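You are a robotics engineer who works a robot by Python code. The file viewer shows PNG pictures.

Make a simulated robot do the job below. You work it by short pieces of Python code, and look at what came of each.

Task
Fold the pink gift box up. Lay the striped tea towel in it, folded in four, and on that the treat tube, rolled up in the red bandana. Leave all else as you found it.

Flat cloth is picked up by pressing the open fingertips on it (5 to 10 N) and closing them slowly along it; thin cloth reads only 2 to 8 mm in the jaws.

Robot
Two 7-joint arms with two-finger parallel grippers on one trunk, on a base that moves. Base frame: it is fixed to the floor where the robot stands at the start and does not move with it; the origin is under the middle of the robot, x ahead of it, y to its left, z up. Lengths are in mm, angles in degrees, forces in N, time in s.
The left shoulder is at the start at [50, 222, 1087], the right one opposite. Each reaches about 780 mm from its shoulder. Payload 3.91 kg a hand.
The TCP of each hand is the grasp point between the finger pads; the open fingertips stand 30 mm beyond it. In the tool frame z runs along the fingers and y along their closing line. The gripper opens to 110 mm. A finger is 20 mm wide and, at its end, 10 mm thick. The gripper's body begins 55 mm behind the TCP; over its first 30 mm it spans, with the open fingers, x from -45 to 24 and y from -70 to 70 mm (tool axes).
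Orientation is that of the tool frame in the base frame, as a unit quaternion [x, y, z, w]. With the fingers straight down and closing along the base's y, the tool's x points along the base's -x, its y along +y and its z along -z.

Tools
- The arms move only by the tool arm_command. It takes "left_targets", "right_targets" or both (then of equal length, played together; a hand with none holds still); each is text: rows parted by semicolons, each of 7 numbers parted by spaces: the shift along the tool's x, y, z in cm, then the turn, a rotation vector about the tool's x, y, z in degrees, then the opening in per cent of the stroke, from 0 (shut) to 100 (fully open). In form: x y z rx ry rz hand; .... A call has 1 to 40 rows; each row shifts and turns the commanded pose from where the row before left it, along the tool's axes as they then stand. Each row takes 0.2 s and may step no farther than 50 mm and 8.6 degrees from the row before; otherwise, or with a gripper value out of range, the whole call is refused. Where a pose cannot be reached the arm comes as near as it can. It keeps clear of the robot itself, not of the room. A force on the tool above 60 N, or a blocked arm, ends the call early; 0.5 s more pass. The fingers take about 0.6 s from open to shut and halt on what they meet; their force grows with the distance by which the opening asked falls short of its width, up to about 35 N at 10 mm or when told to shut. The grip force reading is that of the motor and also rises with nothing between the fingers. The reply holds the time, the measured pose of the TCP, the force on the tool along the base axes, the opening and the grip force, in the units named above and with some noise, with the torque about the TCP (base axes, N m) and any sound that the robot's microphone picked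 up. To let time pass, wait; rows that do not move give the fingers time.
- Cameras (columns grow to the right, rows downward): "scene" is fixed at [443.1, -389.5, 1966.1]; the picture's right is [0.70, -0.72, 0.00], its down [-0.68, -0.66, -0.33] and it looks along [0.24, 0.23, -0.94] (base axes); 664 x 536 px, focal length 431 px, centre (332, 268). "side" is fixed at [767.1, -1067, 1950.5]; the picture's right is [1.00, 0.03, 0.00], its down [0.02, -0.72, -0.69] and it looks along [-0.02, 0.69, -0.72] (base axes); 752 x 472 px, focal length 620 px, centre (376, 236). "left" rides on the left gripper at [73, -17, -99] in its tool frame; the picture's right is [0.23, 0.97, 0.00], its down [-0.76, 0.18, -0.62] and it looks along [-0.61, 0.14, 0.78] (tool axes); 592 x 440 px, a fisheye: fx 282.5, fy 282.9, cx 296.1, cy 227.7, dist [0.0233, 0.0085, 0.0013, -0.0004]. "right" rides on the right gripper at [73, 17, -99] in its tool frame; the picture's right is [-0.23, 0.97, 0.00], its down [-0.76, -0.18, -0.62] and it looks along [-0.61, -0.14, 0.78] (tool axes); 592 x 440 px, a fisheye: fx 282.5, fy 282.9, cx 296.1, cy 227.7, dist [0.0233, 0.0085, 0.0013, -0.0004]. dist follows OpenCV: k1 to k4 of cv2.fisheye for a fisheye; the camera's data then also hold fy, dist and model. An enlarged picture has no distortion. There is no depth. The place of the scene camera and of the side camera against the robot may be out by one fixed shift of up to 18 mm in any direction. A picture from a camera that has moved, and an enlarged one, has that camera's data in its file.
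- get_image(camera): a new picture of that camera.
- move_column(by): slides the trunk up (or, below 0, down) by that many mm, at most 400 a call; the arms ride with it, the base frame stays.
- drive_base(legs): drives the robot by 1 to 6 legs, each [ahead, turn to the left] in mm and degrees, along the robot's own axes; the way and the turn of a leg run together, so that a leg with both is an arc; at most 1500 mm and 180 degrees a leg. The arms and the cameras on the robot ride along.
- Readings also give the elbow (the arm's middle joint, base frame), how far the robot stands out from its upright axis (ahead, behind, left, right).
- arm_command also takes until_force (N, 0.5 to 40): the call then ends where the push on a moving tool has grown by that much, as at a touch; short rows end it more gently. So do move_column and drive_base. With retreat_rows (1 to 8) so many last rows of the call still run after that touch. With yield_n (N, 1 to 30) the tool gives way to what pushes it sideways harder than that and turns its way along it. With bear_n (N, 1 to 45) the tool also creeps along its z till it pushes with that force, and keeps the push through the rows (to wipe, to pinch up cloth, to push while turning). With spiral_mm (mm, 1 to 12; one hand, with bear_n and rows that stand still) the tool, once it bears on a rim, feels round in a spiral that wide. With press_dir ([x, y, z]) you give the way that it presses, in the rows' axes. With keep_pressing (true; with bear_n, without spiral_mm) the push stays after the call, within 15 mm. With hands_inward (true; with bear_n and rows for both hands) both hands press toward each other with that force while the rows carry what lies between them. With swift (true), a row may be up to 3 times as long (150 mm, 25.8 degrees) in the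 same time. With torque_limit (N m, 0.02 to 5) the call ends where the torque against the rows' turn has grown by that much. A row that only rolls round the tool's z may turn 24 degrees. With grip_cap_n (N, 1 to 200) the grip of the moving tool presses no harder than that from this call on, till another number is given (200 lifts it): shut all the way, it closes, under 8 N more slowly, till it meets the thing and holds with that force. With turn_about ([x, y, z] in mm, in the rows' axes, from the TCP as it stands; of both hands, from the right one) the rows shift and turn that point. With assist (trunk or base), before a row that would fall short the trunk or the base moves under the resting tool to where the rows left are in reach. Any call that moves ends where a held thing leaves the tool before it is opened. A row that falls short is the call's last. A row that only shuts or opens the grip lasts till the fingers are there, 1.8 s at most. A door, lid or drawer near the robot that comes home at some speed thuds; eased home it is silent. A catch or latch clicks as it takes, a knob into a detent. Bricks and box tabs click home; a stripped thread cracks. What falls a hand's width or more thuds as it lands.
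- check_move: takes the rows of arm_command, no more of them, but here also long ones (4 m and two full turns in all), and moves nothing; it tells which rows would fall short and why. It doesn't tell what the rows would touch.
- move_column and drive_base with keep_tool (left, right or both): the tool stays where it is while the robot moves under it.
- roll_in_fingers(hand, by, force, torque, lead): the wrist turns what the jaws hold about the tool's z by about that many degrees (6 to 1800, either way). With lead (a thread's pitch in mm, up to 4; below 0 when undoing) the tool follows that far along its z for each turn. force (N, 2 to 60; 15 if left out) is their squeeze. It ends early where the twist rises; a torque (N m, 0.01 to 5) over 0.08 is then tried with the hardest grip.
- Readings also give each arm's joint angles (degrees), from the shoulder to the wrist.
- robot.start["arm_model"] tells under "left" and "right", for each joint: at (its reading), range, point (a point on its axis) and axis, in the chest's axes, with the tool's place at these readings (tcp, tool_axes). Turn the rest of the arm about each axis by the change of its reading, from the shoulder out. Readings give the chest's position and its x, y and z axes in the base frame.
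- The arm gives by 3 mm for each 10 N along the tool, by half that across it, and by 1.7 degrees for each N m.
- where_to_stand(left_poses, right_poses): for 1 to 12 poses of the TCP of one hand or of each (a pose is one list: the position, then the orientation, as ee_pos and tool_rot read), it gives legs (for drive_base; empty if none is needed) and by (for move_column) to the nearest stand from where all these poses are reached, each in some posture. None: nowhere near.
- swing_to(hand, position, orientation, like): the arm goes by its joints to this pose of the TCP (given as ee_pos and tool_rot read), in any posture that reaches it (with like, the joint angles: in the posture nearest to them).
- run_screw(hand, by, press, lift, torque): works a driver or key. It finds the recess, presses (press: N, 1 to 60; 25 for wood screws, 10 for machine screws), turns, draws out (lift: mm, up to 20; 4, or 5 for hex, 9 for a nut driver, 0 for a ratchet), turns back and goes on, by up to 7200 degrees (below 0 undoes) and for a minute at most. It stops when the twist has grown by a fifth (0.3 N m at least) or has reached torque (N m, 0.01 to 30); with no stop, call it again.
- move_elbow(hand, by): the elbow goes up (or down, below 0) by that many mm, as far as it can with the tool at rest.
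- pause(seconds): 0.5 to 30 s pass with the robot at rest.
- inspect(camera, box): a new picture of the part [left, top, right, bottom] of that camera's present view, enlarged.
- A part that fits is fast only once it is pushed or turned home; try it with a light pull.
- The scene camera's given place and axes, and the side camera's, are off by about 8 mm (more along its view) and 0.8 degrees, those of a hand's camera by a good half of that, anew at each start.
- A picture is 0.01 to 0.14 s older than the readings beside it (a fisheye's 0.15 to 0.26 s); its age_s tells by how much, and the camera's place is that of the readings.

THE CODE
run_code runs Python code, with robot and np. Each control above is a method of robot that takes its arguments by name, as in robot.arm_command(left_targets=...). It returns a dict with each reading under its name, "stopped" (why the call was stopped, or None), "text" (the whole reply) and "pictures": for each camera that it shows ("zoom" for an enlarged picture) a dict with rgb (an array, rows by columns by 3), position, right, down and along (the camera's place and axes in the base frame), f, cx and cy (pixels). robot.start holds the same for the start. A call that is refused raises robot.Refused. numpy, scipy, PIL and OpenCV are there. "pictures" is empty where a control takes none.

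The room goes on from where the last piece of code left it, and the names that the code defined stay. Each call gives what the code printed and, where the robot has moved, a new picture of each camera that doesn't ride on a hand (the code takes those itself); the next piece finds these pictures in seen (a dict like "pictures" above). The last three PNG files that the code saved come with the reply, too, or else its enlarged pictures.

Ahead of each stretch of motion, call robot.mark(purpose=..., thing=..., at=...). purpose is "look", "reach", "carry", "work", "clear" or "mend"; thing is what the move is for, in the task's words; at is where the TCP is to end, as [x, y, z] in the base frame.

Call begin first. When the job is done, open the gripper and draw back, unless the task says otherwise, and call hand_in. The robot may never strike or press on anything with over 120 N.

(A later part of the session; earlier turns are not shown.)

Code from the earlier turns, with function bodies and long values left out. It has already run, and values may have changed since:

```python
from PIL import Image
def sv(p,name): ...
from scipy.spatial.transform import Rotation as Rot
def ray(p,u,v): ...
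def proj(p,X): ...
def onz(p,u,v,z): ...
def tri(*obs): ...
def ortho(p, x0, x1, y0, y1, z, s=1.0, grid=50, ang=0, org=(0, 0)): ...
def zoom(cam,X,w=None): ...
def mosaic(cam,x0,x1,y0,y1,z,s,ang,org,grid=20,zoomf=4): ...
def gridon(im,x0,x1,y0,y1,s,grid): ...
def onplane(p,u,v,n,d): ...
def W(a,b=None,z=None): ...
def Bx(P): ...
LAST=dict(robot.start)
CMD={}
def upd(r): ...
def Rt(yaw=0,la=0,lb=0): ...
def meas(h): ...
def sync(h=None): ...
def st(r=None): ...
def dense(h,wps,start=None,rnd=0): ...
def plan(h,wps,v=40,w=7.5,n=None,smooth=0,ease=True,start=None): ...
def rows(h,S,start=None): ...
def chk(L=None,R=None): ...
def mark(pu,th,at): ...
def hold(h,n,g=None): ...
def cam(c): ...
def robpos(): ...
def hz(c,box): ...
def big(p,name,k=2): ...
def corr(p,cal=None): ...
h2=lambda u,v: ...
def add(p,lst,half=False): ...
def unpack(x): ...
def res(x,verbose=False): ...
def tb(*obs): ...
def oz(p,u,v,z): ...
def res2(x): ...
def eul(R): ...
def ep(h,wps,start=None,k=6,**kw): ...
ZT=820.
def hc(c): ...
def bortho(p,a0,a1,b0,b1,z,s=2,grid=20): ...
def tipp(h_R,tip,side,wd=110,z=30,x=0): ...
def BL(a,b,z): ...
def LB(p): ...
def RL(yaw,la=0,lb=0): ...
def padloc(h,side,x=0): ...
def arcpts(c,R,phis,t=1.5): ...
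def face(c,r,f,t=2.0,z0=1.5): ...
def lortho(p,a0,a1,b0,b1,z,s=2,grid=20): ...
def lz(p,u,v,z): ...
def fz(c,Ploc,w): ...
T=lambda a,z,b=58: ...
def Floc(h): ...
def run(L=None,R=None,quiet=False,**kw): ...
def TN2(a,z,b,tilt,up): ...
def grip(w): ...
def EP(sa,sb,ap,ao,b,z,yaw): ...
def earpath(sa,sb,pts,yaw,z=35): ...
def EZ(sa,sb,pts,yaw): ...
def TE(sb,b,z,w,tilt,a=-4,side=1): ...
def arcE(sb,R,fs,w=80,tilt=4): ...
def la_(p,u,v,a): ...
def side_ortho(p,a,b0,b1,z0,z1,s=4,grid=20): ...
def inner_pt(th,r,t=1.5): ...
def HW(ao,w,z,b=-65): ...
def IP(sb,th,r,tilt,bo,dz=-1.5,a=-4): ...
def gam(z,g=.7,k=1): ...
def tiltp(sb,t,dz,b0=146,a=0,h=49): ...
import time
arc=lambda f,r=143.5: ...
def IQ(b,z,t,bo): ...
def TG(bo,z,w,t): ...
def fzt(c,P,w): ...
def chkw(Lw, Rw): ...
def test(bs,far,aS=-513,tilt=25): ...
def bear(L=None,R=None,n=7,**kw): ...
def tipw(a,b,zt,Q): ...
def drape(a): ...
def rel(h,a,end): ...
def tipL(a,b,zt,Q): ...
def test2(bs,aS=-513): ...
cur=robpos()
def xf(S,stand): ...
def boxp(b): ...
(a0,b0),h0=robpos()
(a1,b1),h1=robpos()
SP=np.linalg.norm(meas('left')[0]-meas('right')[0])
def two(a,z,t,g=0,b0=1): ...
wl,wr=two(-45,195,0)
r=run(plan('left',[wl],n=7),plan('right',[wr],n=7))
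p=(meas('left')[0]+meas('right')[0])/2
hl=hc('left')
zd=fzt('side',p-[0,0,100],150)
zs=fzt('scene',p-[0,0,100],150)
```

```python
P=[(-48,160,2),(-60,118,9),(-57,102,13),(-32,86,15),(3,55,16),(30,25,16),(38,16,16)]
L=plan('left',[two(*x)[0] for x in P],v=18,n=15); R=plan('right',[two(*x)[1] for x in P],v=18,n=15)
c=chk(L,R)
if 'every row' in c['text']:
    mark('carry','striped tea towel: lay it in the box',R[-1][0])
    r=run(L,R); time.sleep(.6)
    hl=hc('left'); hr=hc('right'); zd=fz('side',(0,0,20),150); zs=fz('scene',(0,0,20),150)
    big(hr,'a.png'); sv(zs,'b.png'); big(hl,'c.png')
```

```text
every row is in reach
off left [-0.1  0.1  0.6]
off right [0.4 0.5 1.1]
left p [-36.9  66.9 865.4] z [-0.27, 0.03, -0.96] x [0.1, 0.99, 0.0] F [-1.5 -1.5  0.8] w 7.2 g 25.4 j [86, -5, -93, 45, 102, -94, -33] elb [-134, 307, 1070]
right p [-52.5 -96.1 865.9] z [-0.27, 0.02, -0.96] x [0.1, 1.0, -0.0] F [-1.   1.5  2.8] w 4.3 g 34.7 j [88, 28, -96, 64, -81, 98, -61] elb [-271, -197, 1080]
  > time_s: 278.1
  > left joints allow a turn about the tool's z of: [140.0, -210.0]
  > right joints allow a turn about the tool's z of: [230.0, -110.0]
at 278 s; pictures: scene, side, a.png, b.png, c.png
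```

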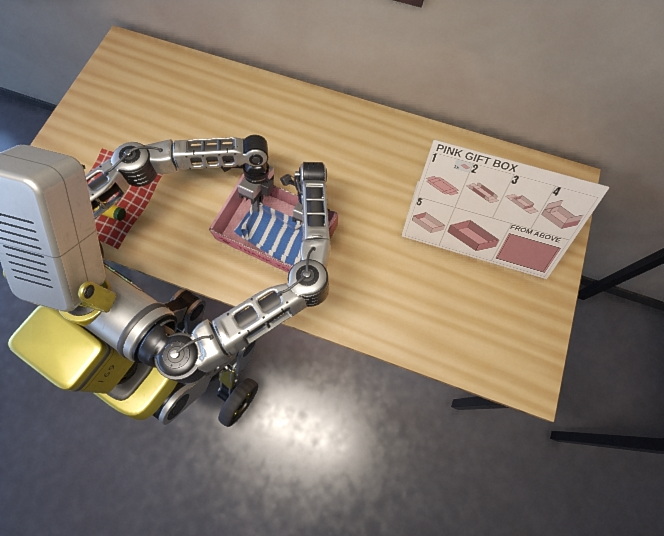

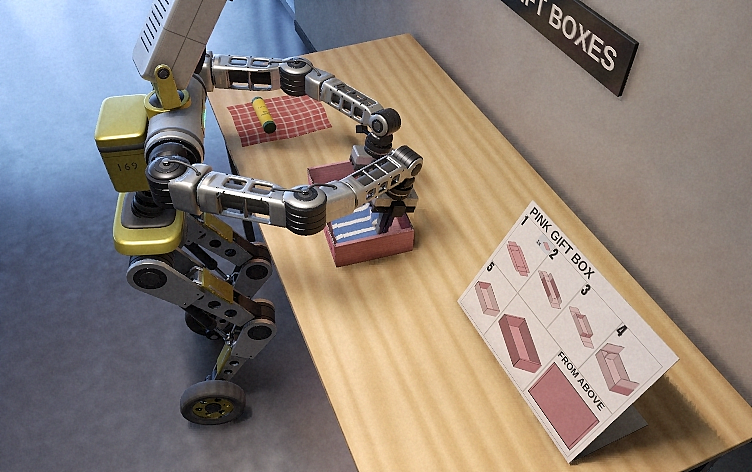

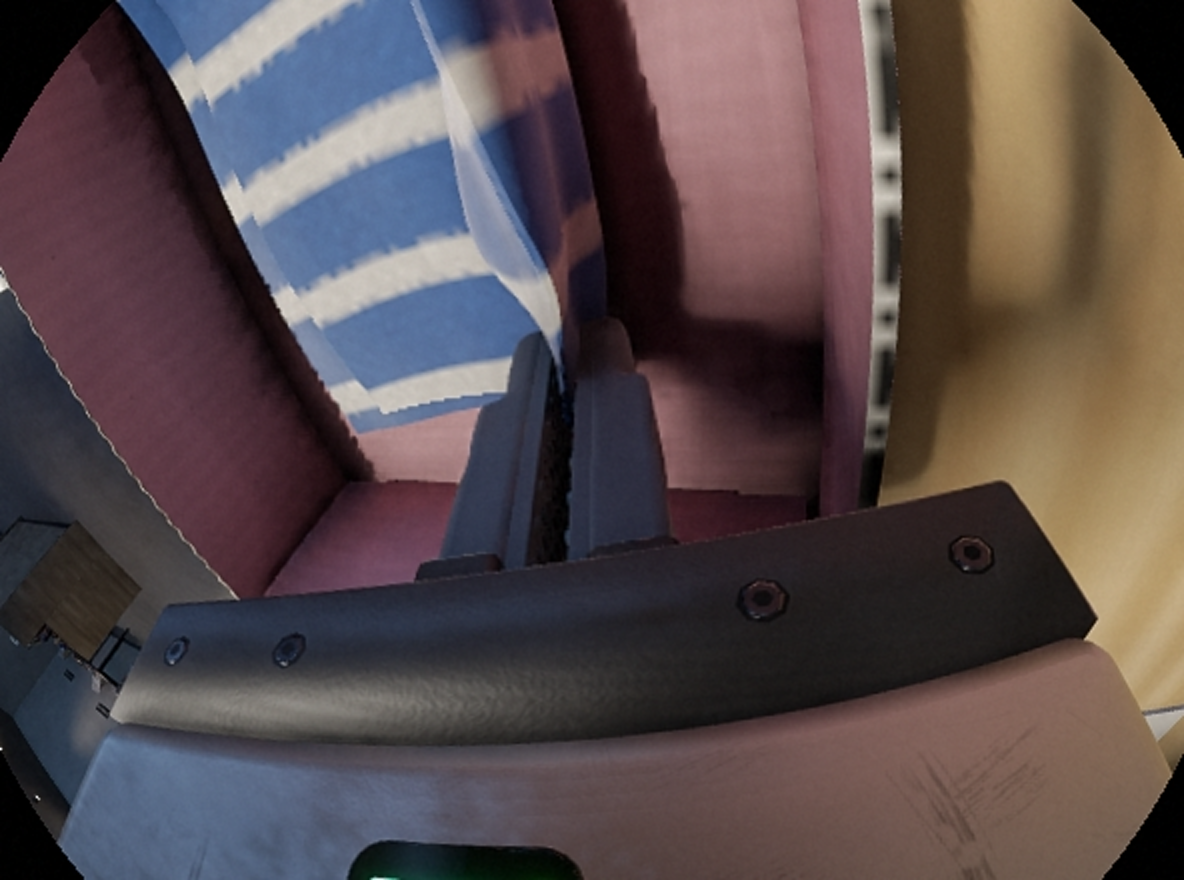

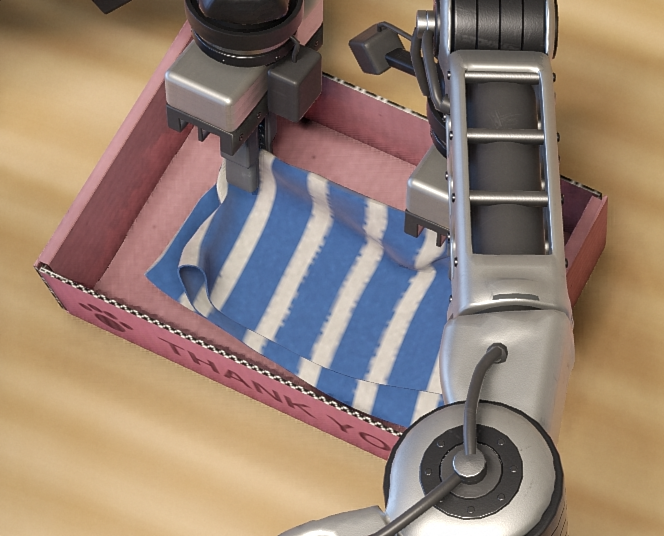

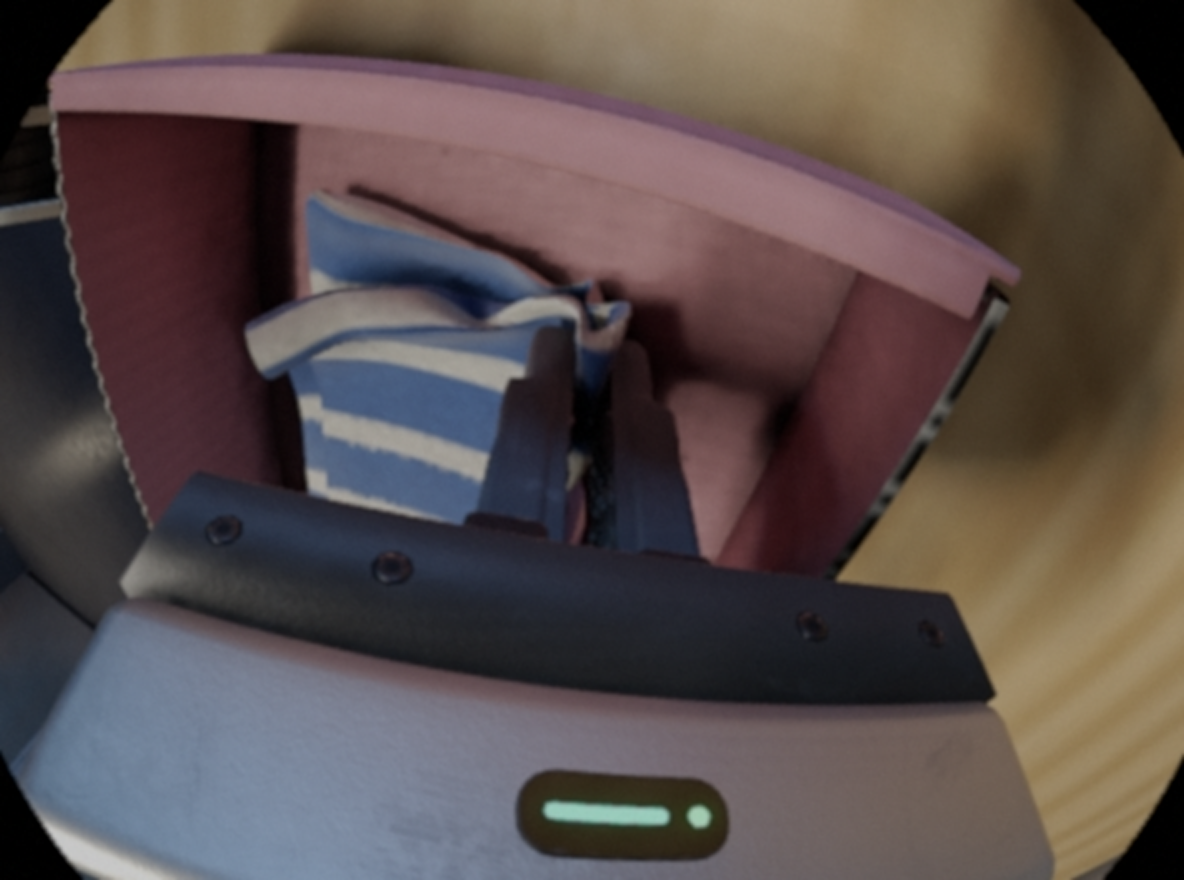

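```python
st(); print(robpos(), LAST.get('time_s'))
P2=[(38,16,16,22),(42,24,16,24),(52,52,15,24),(58,95,10,26),(50,135,4,36)]
L=[two(*x)[0] for x in P2]; R=[two(*x)[1] for x in P2]
c=chk(L,R)
sv(fz('side',(0,0,20),150),'a.png')
```

```text
left p [-36.9  66.9 865.4] z [-0.27, 0.03, -0.96] x [0.1, 0.99, 0.0] F [-1.5 -1.5  0.8] w 7.2 g 25.4 j [86, -5, -93, 45, 102, -94, -33] elb [-134, 307, 1070]
right p [-52.5 -96.1 865.9] z [-0.27, 0.02, -0.96] x [0.1, 1.0, -0.0] F [-1.   1.5  2.8] w 4.3 g 34.7 j [88, 28, -96, 64, -81, 98, -61] elb [-271, -197, 1080]
(array([-511.9,  207.3]), -12.9) 278.1
every row is in reach
at 278 s; pictures: scene, side, a.png
```

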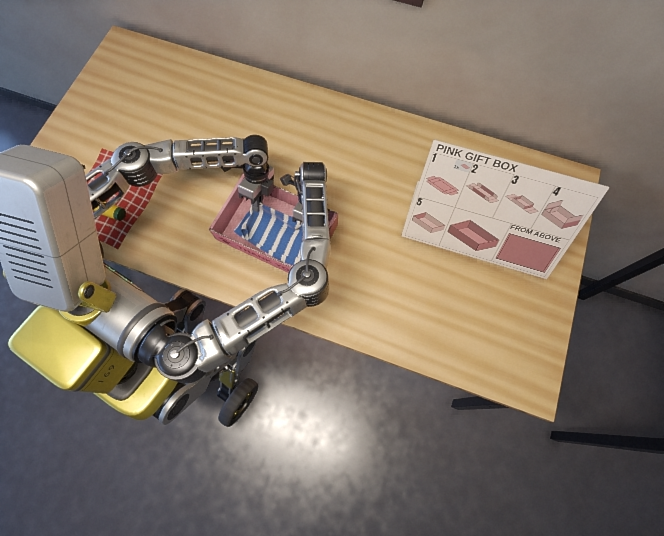

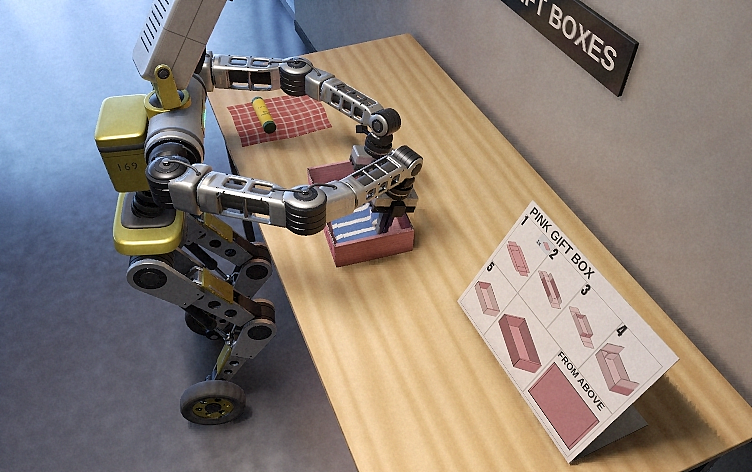

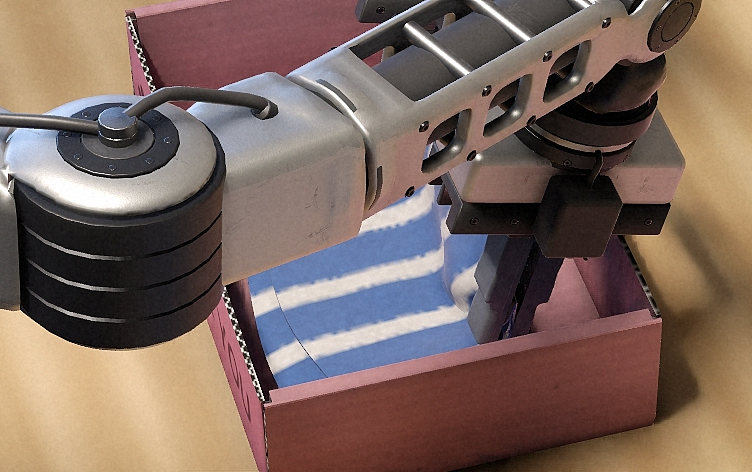

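```python
P2=[(38,16,16,22),(42,24,16,24),(52,52,15,24),(58,92,10,26),(52,128,4,36),(42,145,0,42)]
L=[two(*x)[0] for x in P2]; R=[two(*x)[1] for x in P2]
mark('clear','striped tea towel',R[-1][0])
r=run(L,R); sync(); time.sleep(1.0)
hl=hc('left'); hr=hc('right'); zs=fz('scene',(0,0,20),150)
big(hr,'a.png'); sv(zs,'b.png'); big(hl,'c.png')
```

```text
off left [0.3 0.3 0.8]
off right [-0.4  0.   0.6]
left p [-40.7  67.5 995.8] z [0.01, -0.0, -1.0] x [0.1, 0.99, -0.0] F [ 1.2 -0.4  0.2] w 46.1 g 0.1 j [102, 2, -90, 65, 101, -96, -20] elb [-129, 342, 1153]
right p [-57.6 -96.2 995.6] z [0.0, 0.0, -1.0] x [0.09, 1.0, 0.0] F [ 0.7  0.1 -0.3] w 46.3 g 0.1 j [101, 37, -89, 82, -82, 99, -52] elb [-309, -231, 1138]
  > time_s: 280.0
  > left joints allow a turn about the tool's z of: [150.0, -210.0]
  > right joints allow a turn about the tool's z of: [220.0, -120.0]
at 280 s; pictures: scene, side, a.png, b.png, c.png
```

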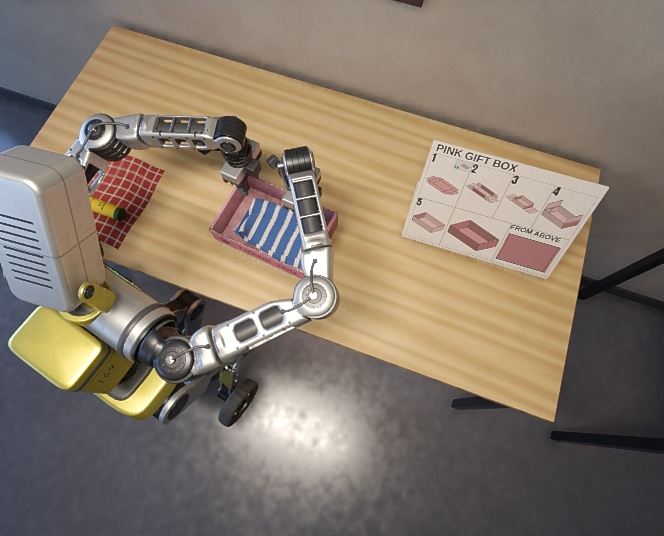

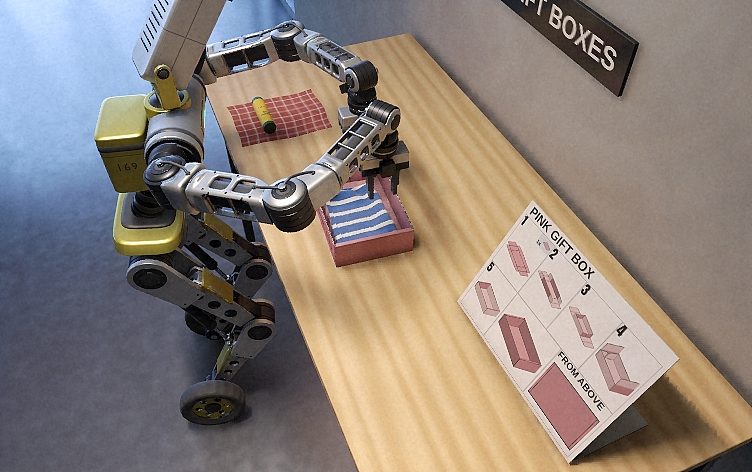

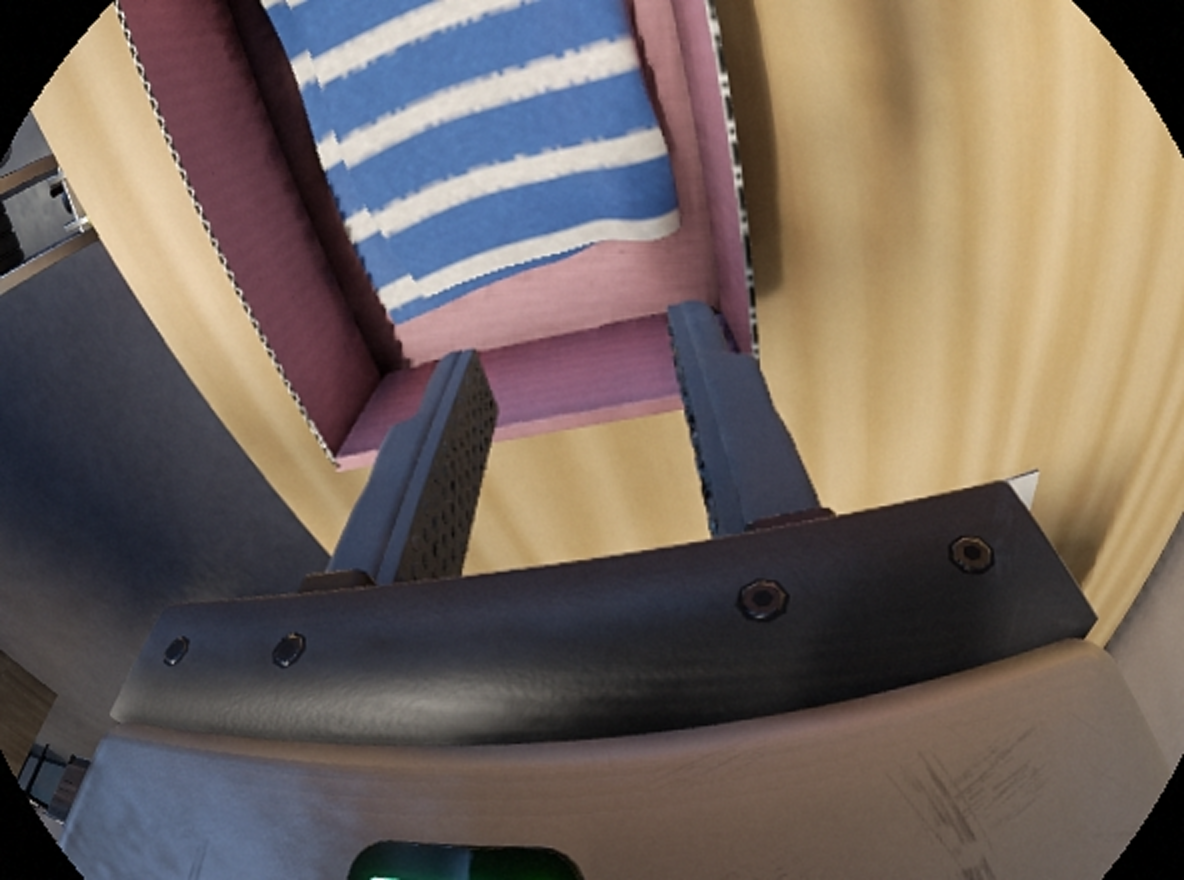

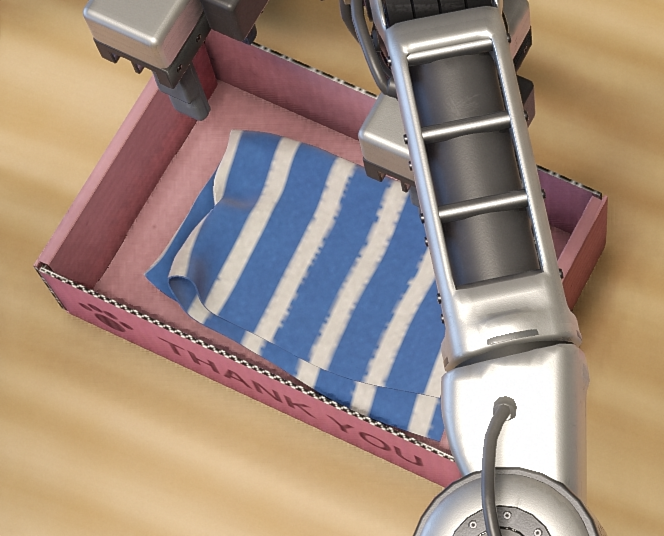

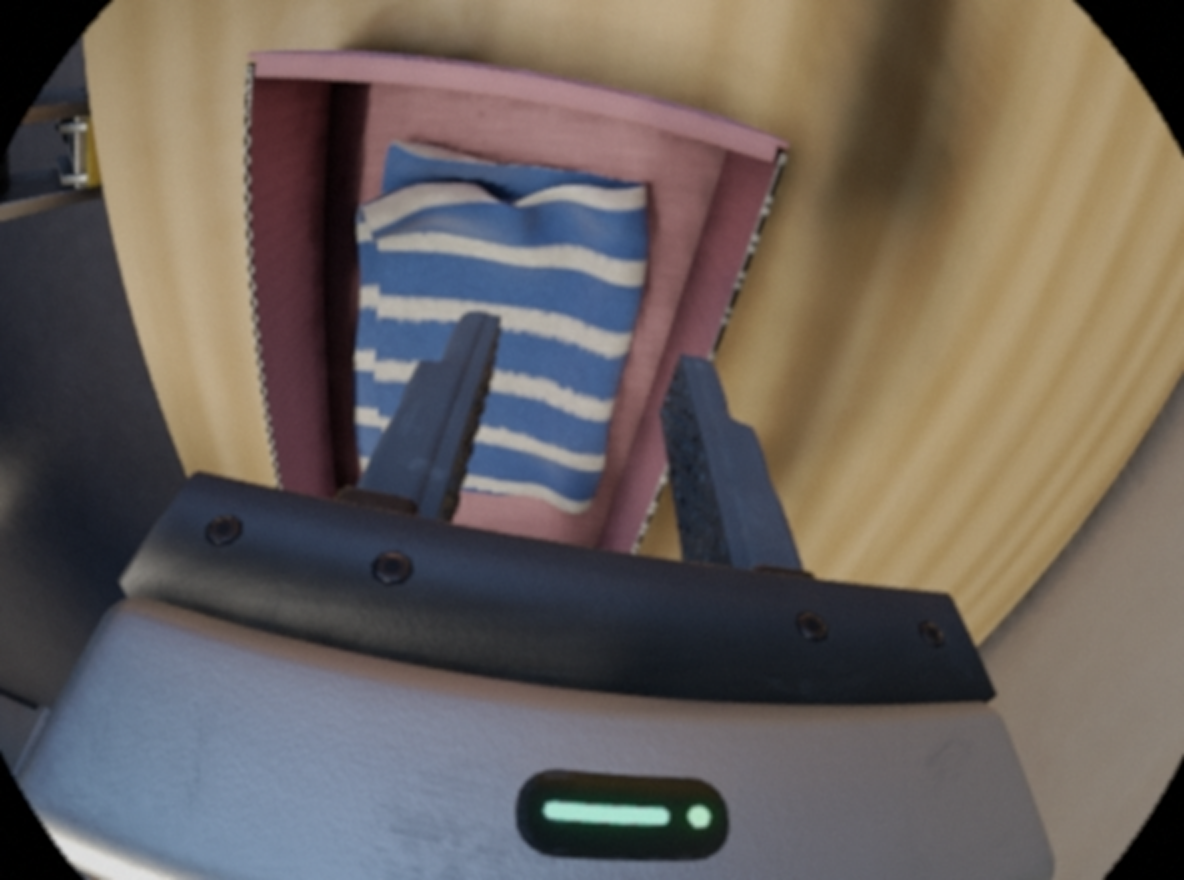

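```python
zl=hz('left',[140,30,380,270]); sv(zl,'a.png')
Image.fromarray(lortho(hl,-110,110,-150,150,8,s=3,grid=20)).save('b.png')
Image.fromarray(lortho(zs,-110,110,-150,150,8,s=3,grid=20)).save('c.png')
for o in [((hl,180,106),(zs,169,279)),((hl,196,72),(zs,146,275)),((hl,322,93),(zs,232,131)),((hl,258,100),(zs,217,203))]:
    X,e=tb(*o); print(LB(X),e)
```

```text
[-58.3  83.5  45.1] [0.9 0.9]
[-54.8 109.3  18.5] [0.6 0.6]
[ 60.6 110.7  18.1] [0.3 0.3]
[ 7.3 92.3 23.1] [1. 1.]
at 280 s; pictures: a.png, b.png, c.png
```

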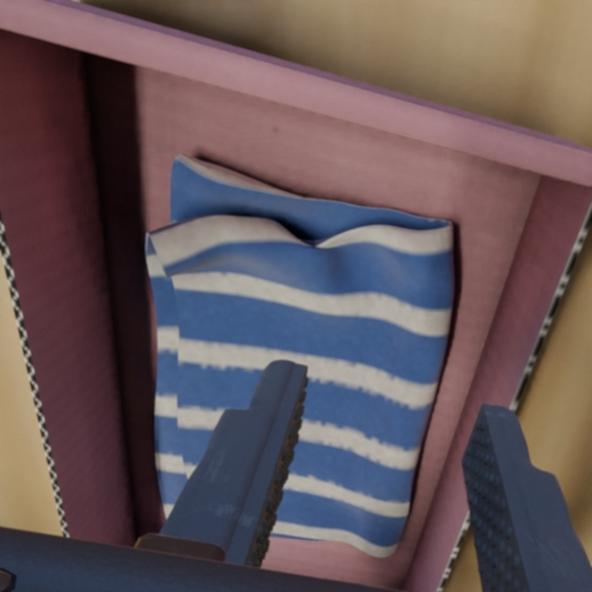

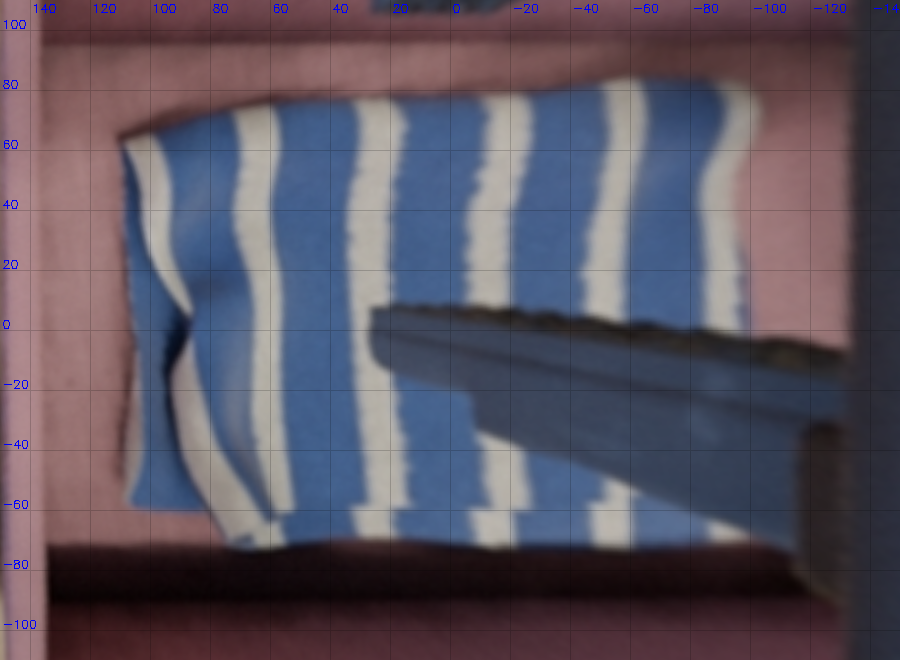

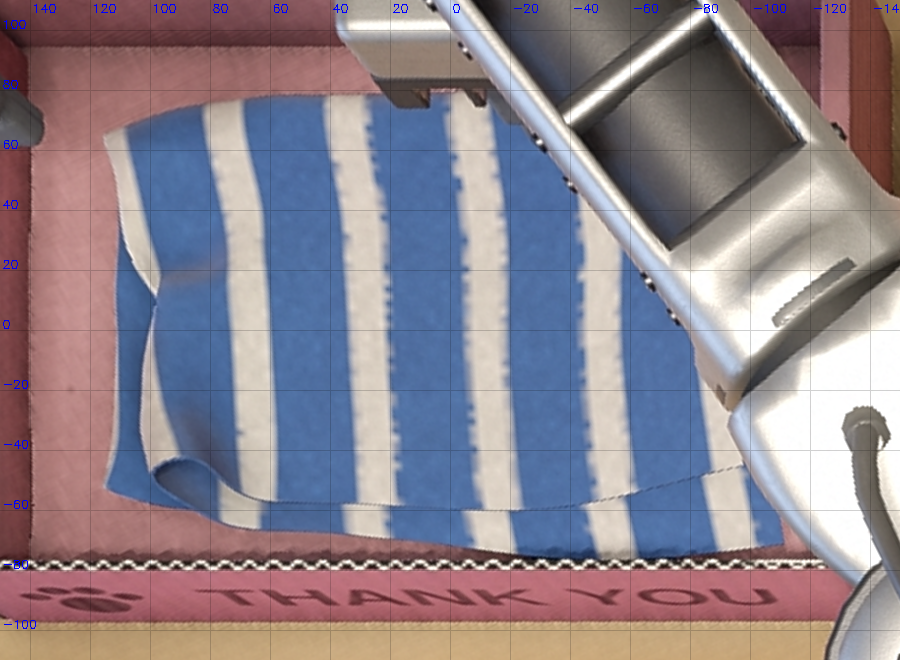

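```python
Q=RL(-90,0)
Wp=[(tipL(a,b,z,Q),Q,g) for a,b,z,g in [(-15,60,80,26),(-28,50,22,24),(-29,58,11.5,24),(-31,80,11,24),(-33,103,11,24),(-33,107,30,24),(-33,108,110,36)]]
L=plan('left',Wp[:2],v=38,ease=False); L+=plan('left',Wp[2:6],v=13,ease=False,start=L[-1][:2]); 
L=L[:4]+[(p,q,24) for p,q,g in L[4:]]; L+=[(tipL(-33,108,70,Q),Q,28),(tipL(-36,110,115,Q),Q,36),(tipL(-40,112,135,Q),Q,38)]
print([(np.round(LB(p)).tolist(),round(g)) for p,q,g in L]); c=chk(L)
if 'every row' in c['text']:
    mark('work','striped tea towel: smooth the corner',tipL(-33,103,11,Q))
    r=run(L); sync('left'); time.sleep(1.0)
    hl=hc('left'); zs=fz('scene',(0,0,20),150)
    sv(zs,'b.png'); big(hl,'c.png')
```

```text
[([18.0, 74.0, 148.0], 35), ([-5.0, 64.0, 121.0], 29), ([-20.0, 56.0, 88.0], 25), ([-28.0, 50.0, 52.0], 24), ([-29.0, 58.0, 42.0], 24), ([-30.0, 71.0, 41.0], 24), ([-31.0, 84.0, 41.0], 24), ([-32.0, 96.0, 41.0], 24), ([-33.0, 104.0, 47.0], 24), ([-33.0, 107.0, 60.0], 24), ([-33.0, 108.0, 100.0], 28), ([-36.0, 110.0, 145.0], 36), ([-40.0, 112.0, 165.0], 38)]
every row is in reach
off left [-0.6 -0.4  0.4]
left p [-120.4  103.6  985.4] z [-0.01, 0.01, -1.0] x [0.1, 0.99, 0.01] F [-0.4  0.3 -0.6] w 40.1 g 0.0 j [104, 11, -90, 92, 104, -92, -2] elb [-121, 391, 1160]
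right p [-57.3 -96.  995.4] z [-0.0, 0.0, -1.0] x [0.09, 1.0, 0.0] F [ 0.1 -1.2 -1.1] w 46.3 g 0.0 j [101, 37, -89, 82, -82, 99, -52] elb [-307, -231, 1138]
  > time_s: 283.1
  > left joints allow a turn about the tool's z of: [170.0, -200.0]
at 283 s; pictures: scene, side, b.png, c.png
```

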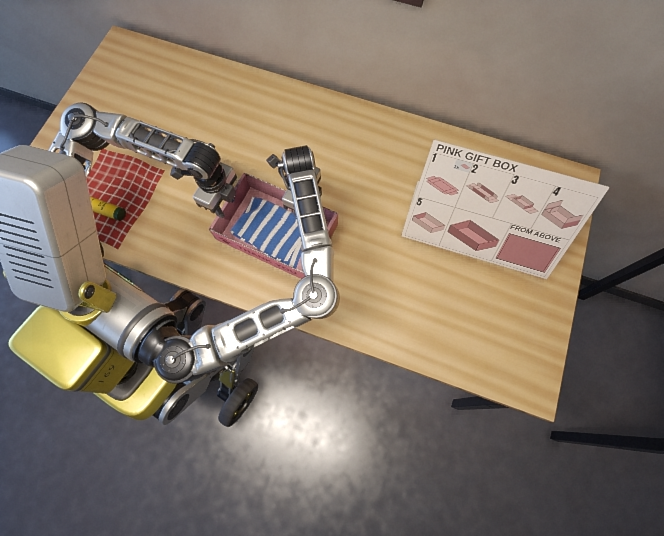

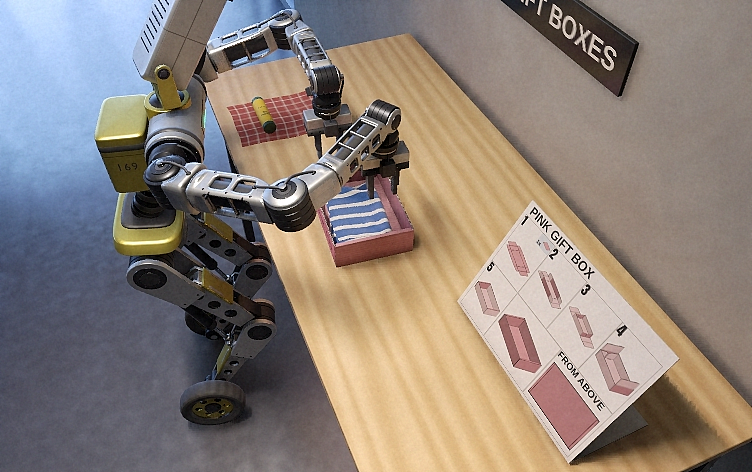

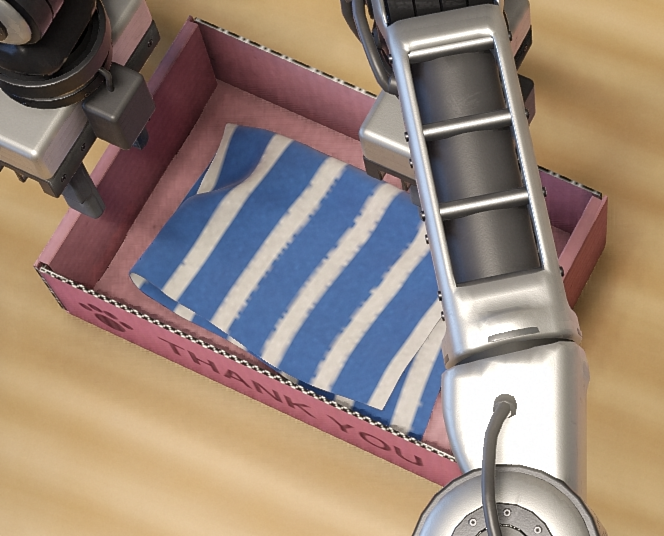

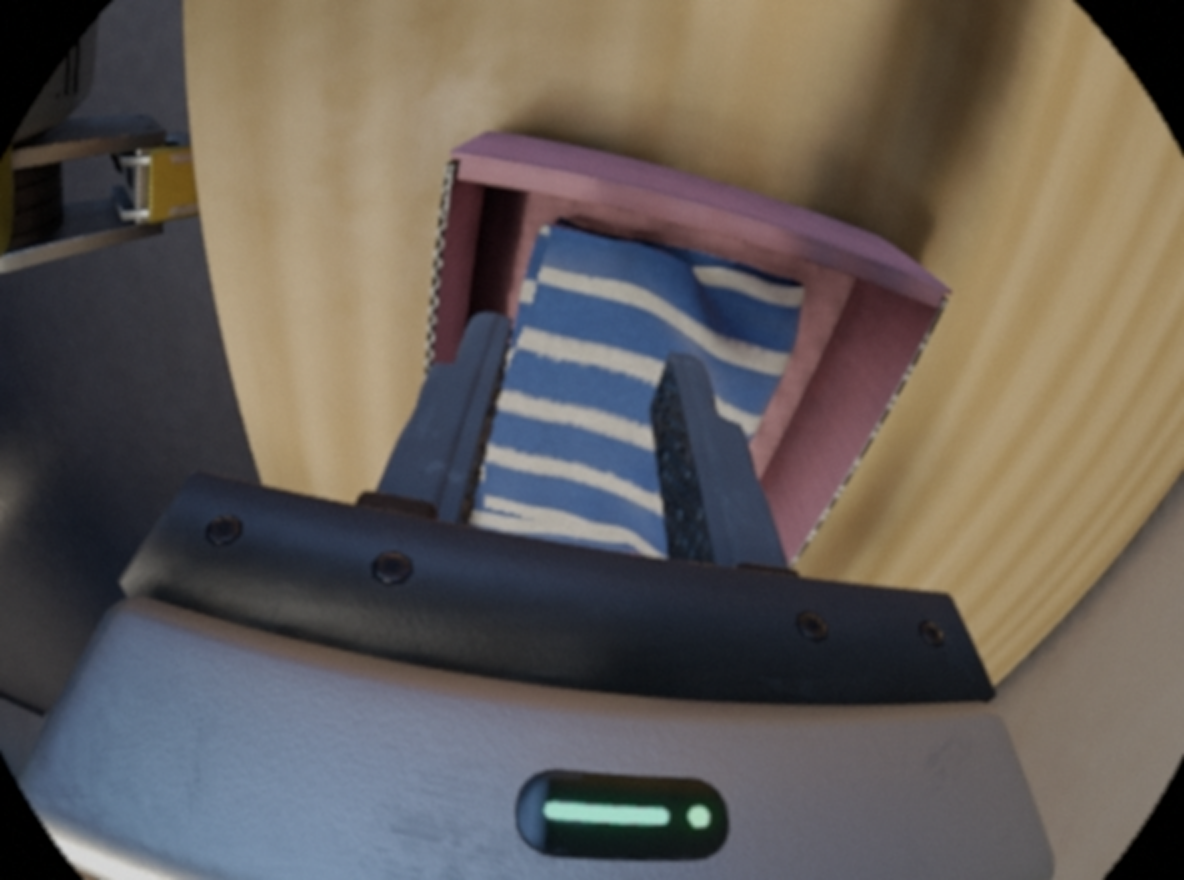

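```python
hr=hc('right'); zr=hz('right',[140,0,380,240]); zd=fz('side',(0,0,20),130)
Image.fromarray(lortho(zs,-110,110,-150,150,8,s=3,grid=20)).save('a.png')
Image.fromarray(lortho(hr,-110,110,-150,150,8,s=3,grid=20)).save('b.png')
sv(zd,'c.png')
```

```text
at 283 s; pictures: a.png, b.png, c.png
```

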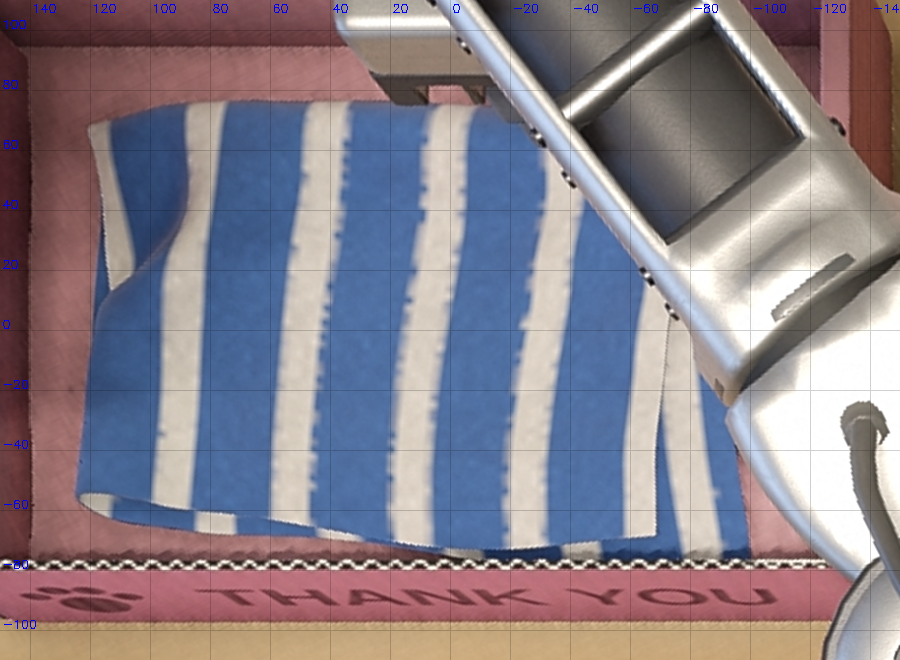

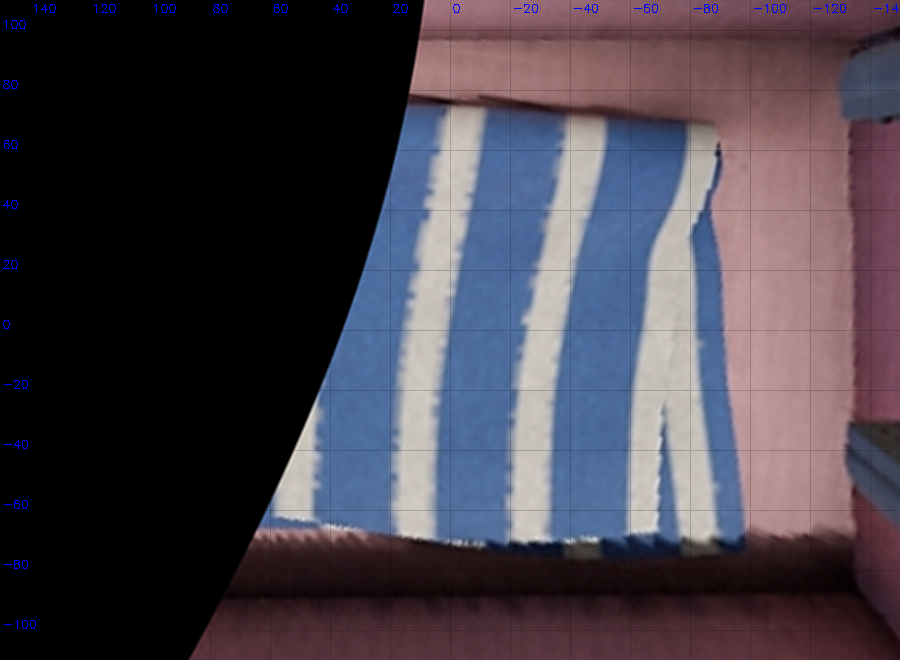

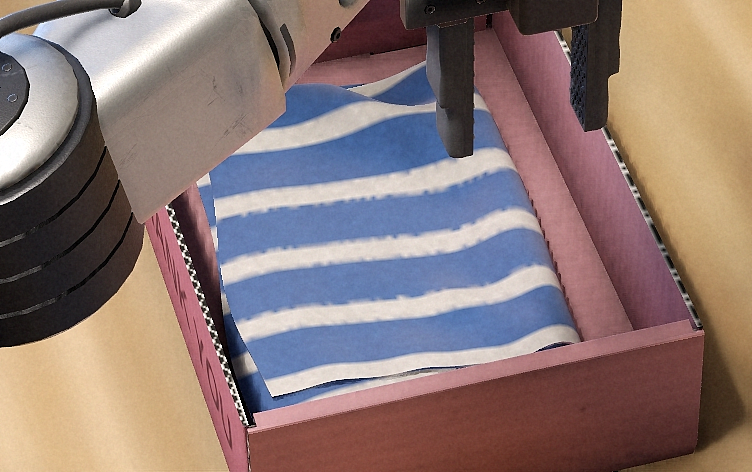

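```python
s=hc('scene'); d=hc('side')
print('knee',tb((s,248,346),(d,258,333)),'hip',tb((s,173,408),(d,148,280)))
cur=robpos()
def ban(b,lb): return [(tipw(a,b,z,Rt(-90,t,lb)),Rt(-90,t,lb),0) for a,z,t in [(-264,100,0),(-264,0,0),(-240,45,5),(-175,48,22),(-195,20,-25),(-170,15,28),(-100,40,0),(0,40,0),(-25,15,0)]]
for hd in (12,17,22):
    stand=(cur[0][0],cur[0][1],hd); print(hd); chk(L=xf(ban(569,10),stand),R=xf(ban(444,-10),stand))
```

```text
knee (array([-395.3,   33.4,  416.8]), array([6.1, 6.1])) hip (array([-640.9,   91.6,  706.6]), array([0.5, 0.5]))
12
every row is in reach
17
every row is in reach
22
every row is in reach
at 283 s; pictures: scene, side
```

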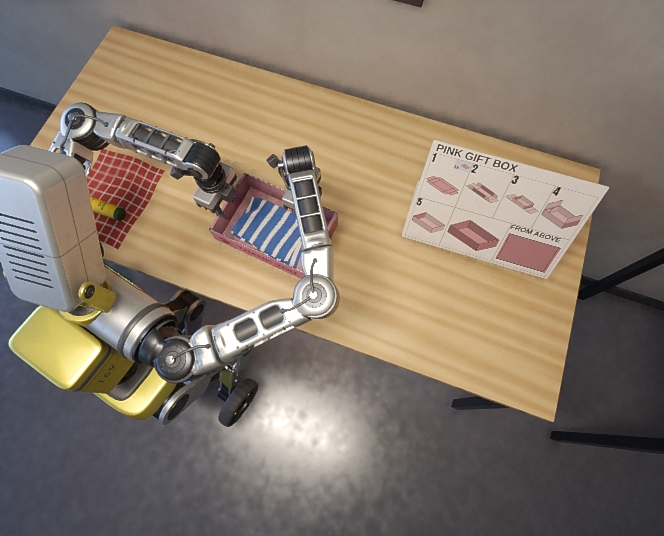

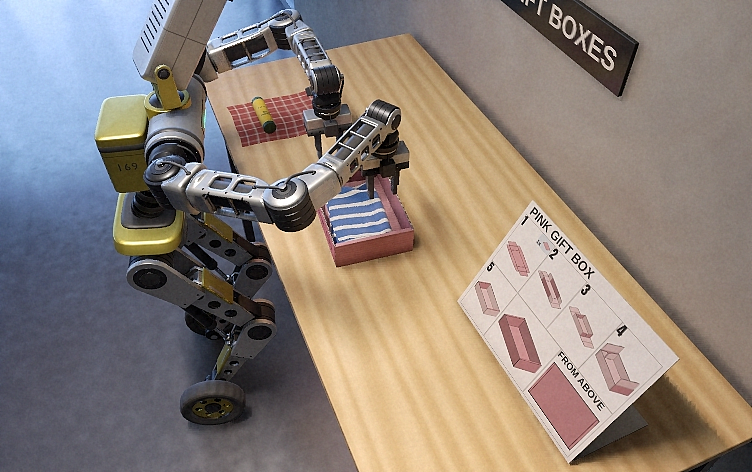

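```python
mark('reach','red bandana',np.array([-264,444,ZT+110]))
r=upd(robot.drive_base(legs=[[0,27]])); print(r['stopped'],robpos()); sync()
BLh,BRh=569.,444.
def pair(a,zt,t,g,da=0,dz=0):
    QL_,QR_=Rt(-90,t,10),Rt(-90,t,-10)
    return (tipw(a+da,BLh,zt+dz,QL_),QL_,g),(tipw(a-da,BRh,zt-dz,QR_),QR_,g)
wl,wr=pair(-263,75,0,39)
pl,pr=CMD['left'][0],CMD['right'][0]; print(pl,pr)
L=plan('left',[(np.array([wl[0][0]+25,wl[0][1]-25,ZT+150]),Rt(-88,0,8),39),wl],n=12,smooth=1)
R=plan('right',[(np.array([wr[0][0]+25,wr[0][1]-40,ZT+155]),Rt(-88,0,-8),39),wr],n=12,smooth=1)
c=chk(L,R)
if 'every row' in c['text']:
    r=run(L,R); sync(); time.sleep(.4)
    hl=hc('left'); hr=hc('right')
    A=bortho(hl,-340,-120,505,660,ZT+1,s=3,grid=20); B=bortho(hr,-340,-120,360,505,ZT+1,s=3,grid=20)
    Image.fromarray(np.hstack([A,B])).save('a.png'); big(hl,'b.png'); big(hr,'c.png')
```

```text
None (array([-508.7,  212.1]), 14.299999999999997)
[-114.4  292.8  985.1] [ 33.1 143.4 995.3]
every row is in reach
off left [-0.4  0.4 -0. ]
off right [ 0.3 -0.6 -0. ]
left p [-263.4  574.6  924.5] z [-0.0, -0.17, -0.98] x [-0.01, 0.98, -0.17] F [-0.3 -0.1  0.7] w 43.0 g 0.1 j [92, 80, -88, 125, 102, -89, -59] elb [-520, 737, 1092]
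right p [-262.7  438.2  924.5] z [-0.0, 0.17, -0.99] x [-0.0, 0.99, 0.17] F [-0.  -0.8  0.9] w 43.2 g 0.0 j [99, -9, -92, 96, -86, 77, 29] elb [-143, 144, 1131]
  > time_s: 288.4
  > left joints allow a turn about the tool's z of: [110.0, -230.0]
  > right joints allow a turn about the tool's z of: [140.0, -200.0]
at 288 s; pictures: scene, side, a.png, b.png, c.png
```

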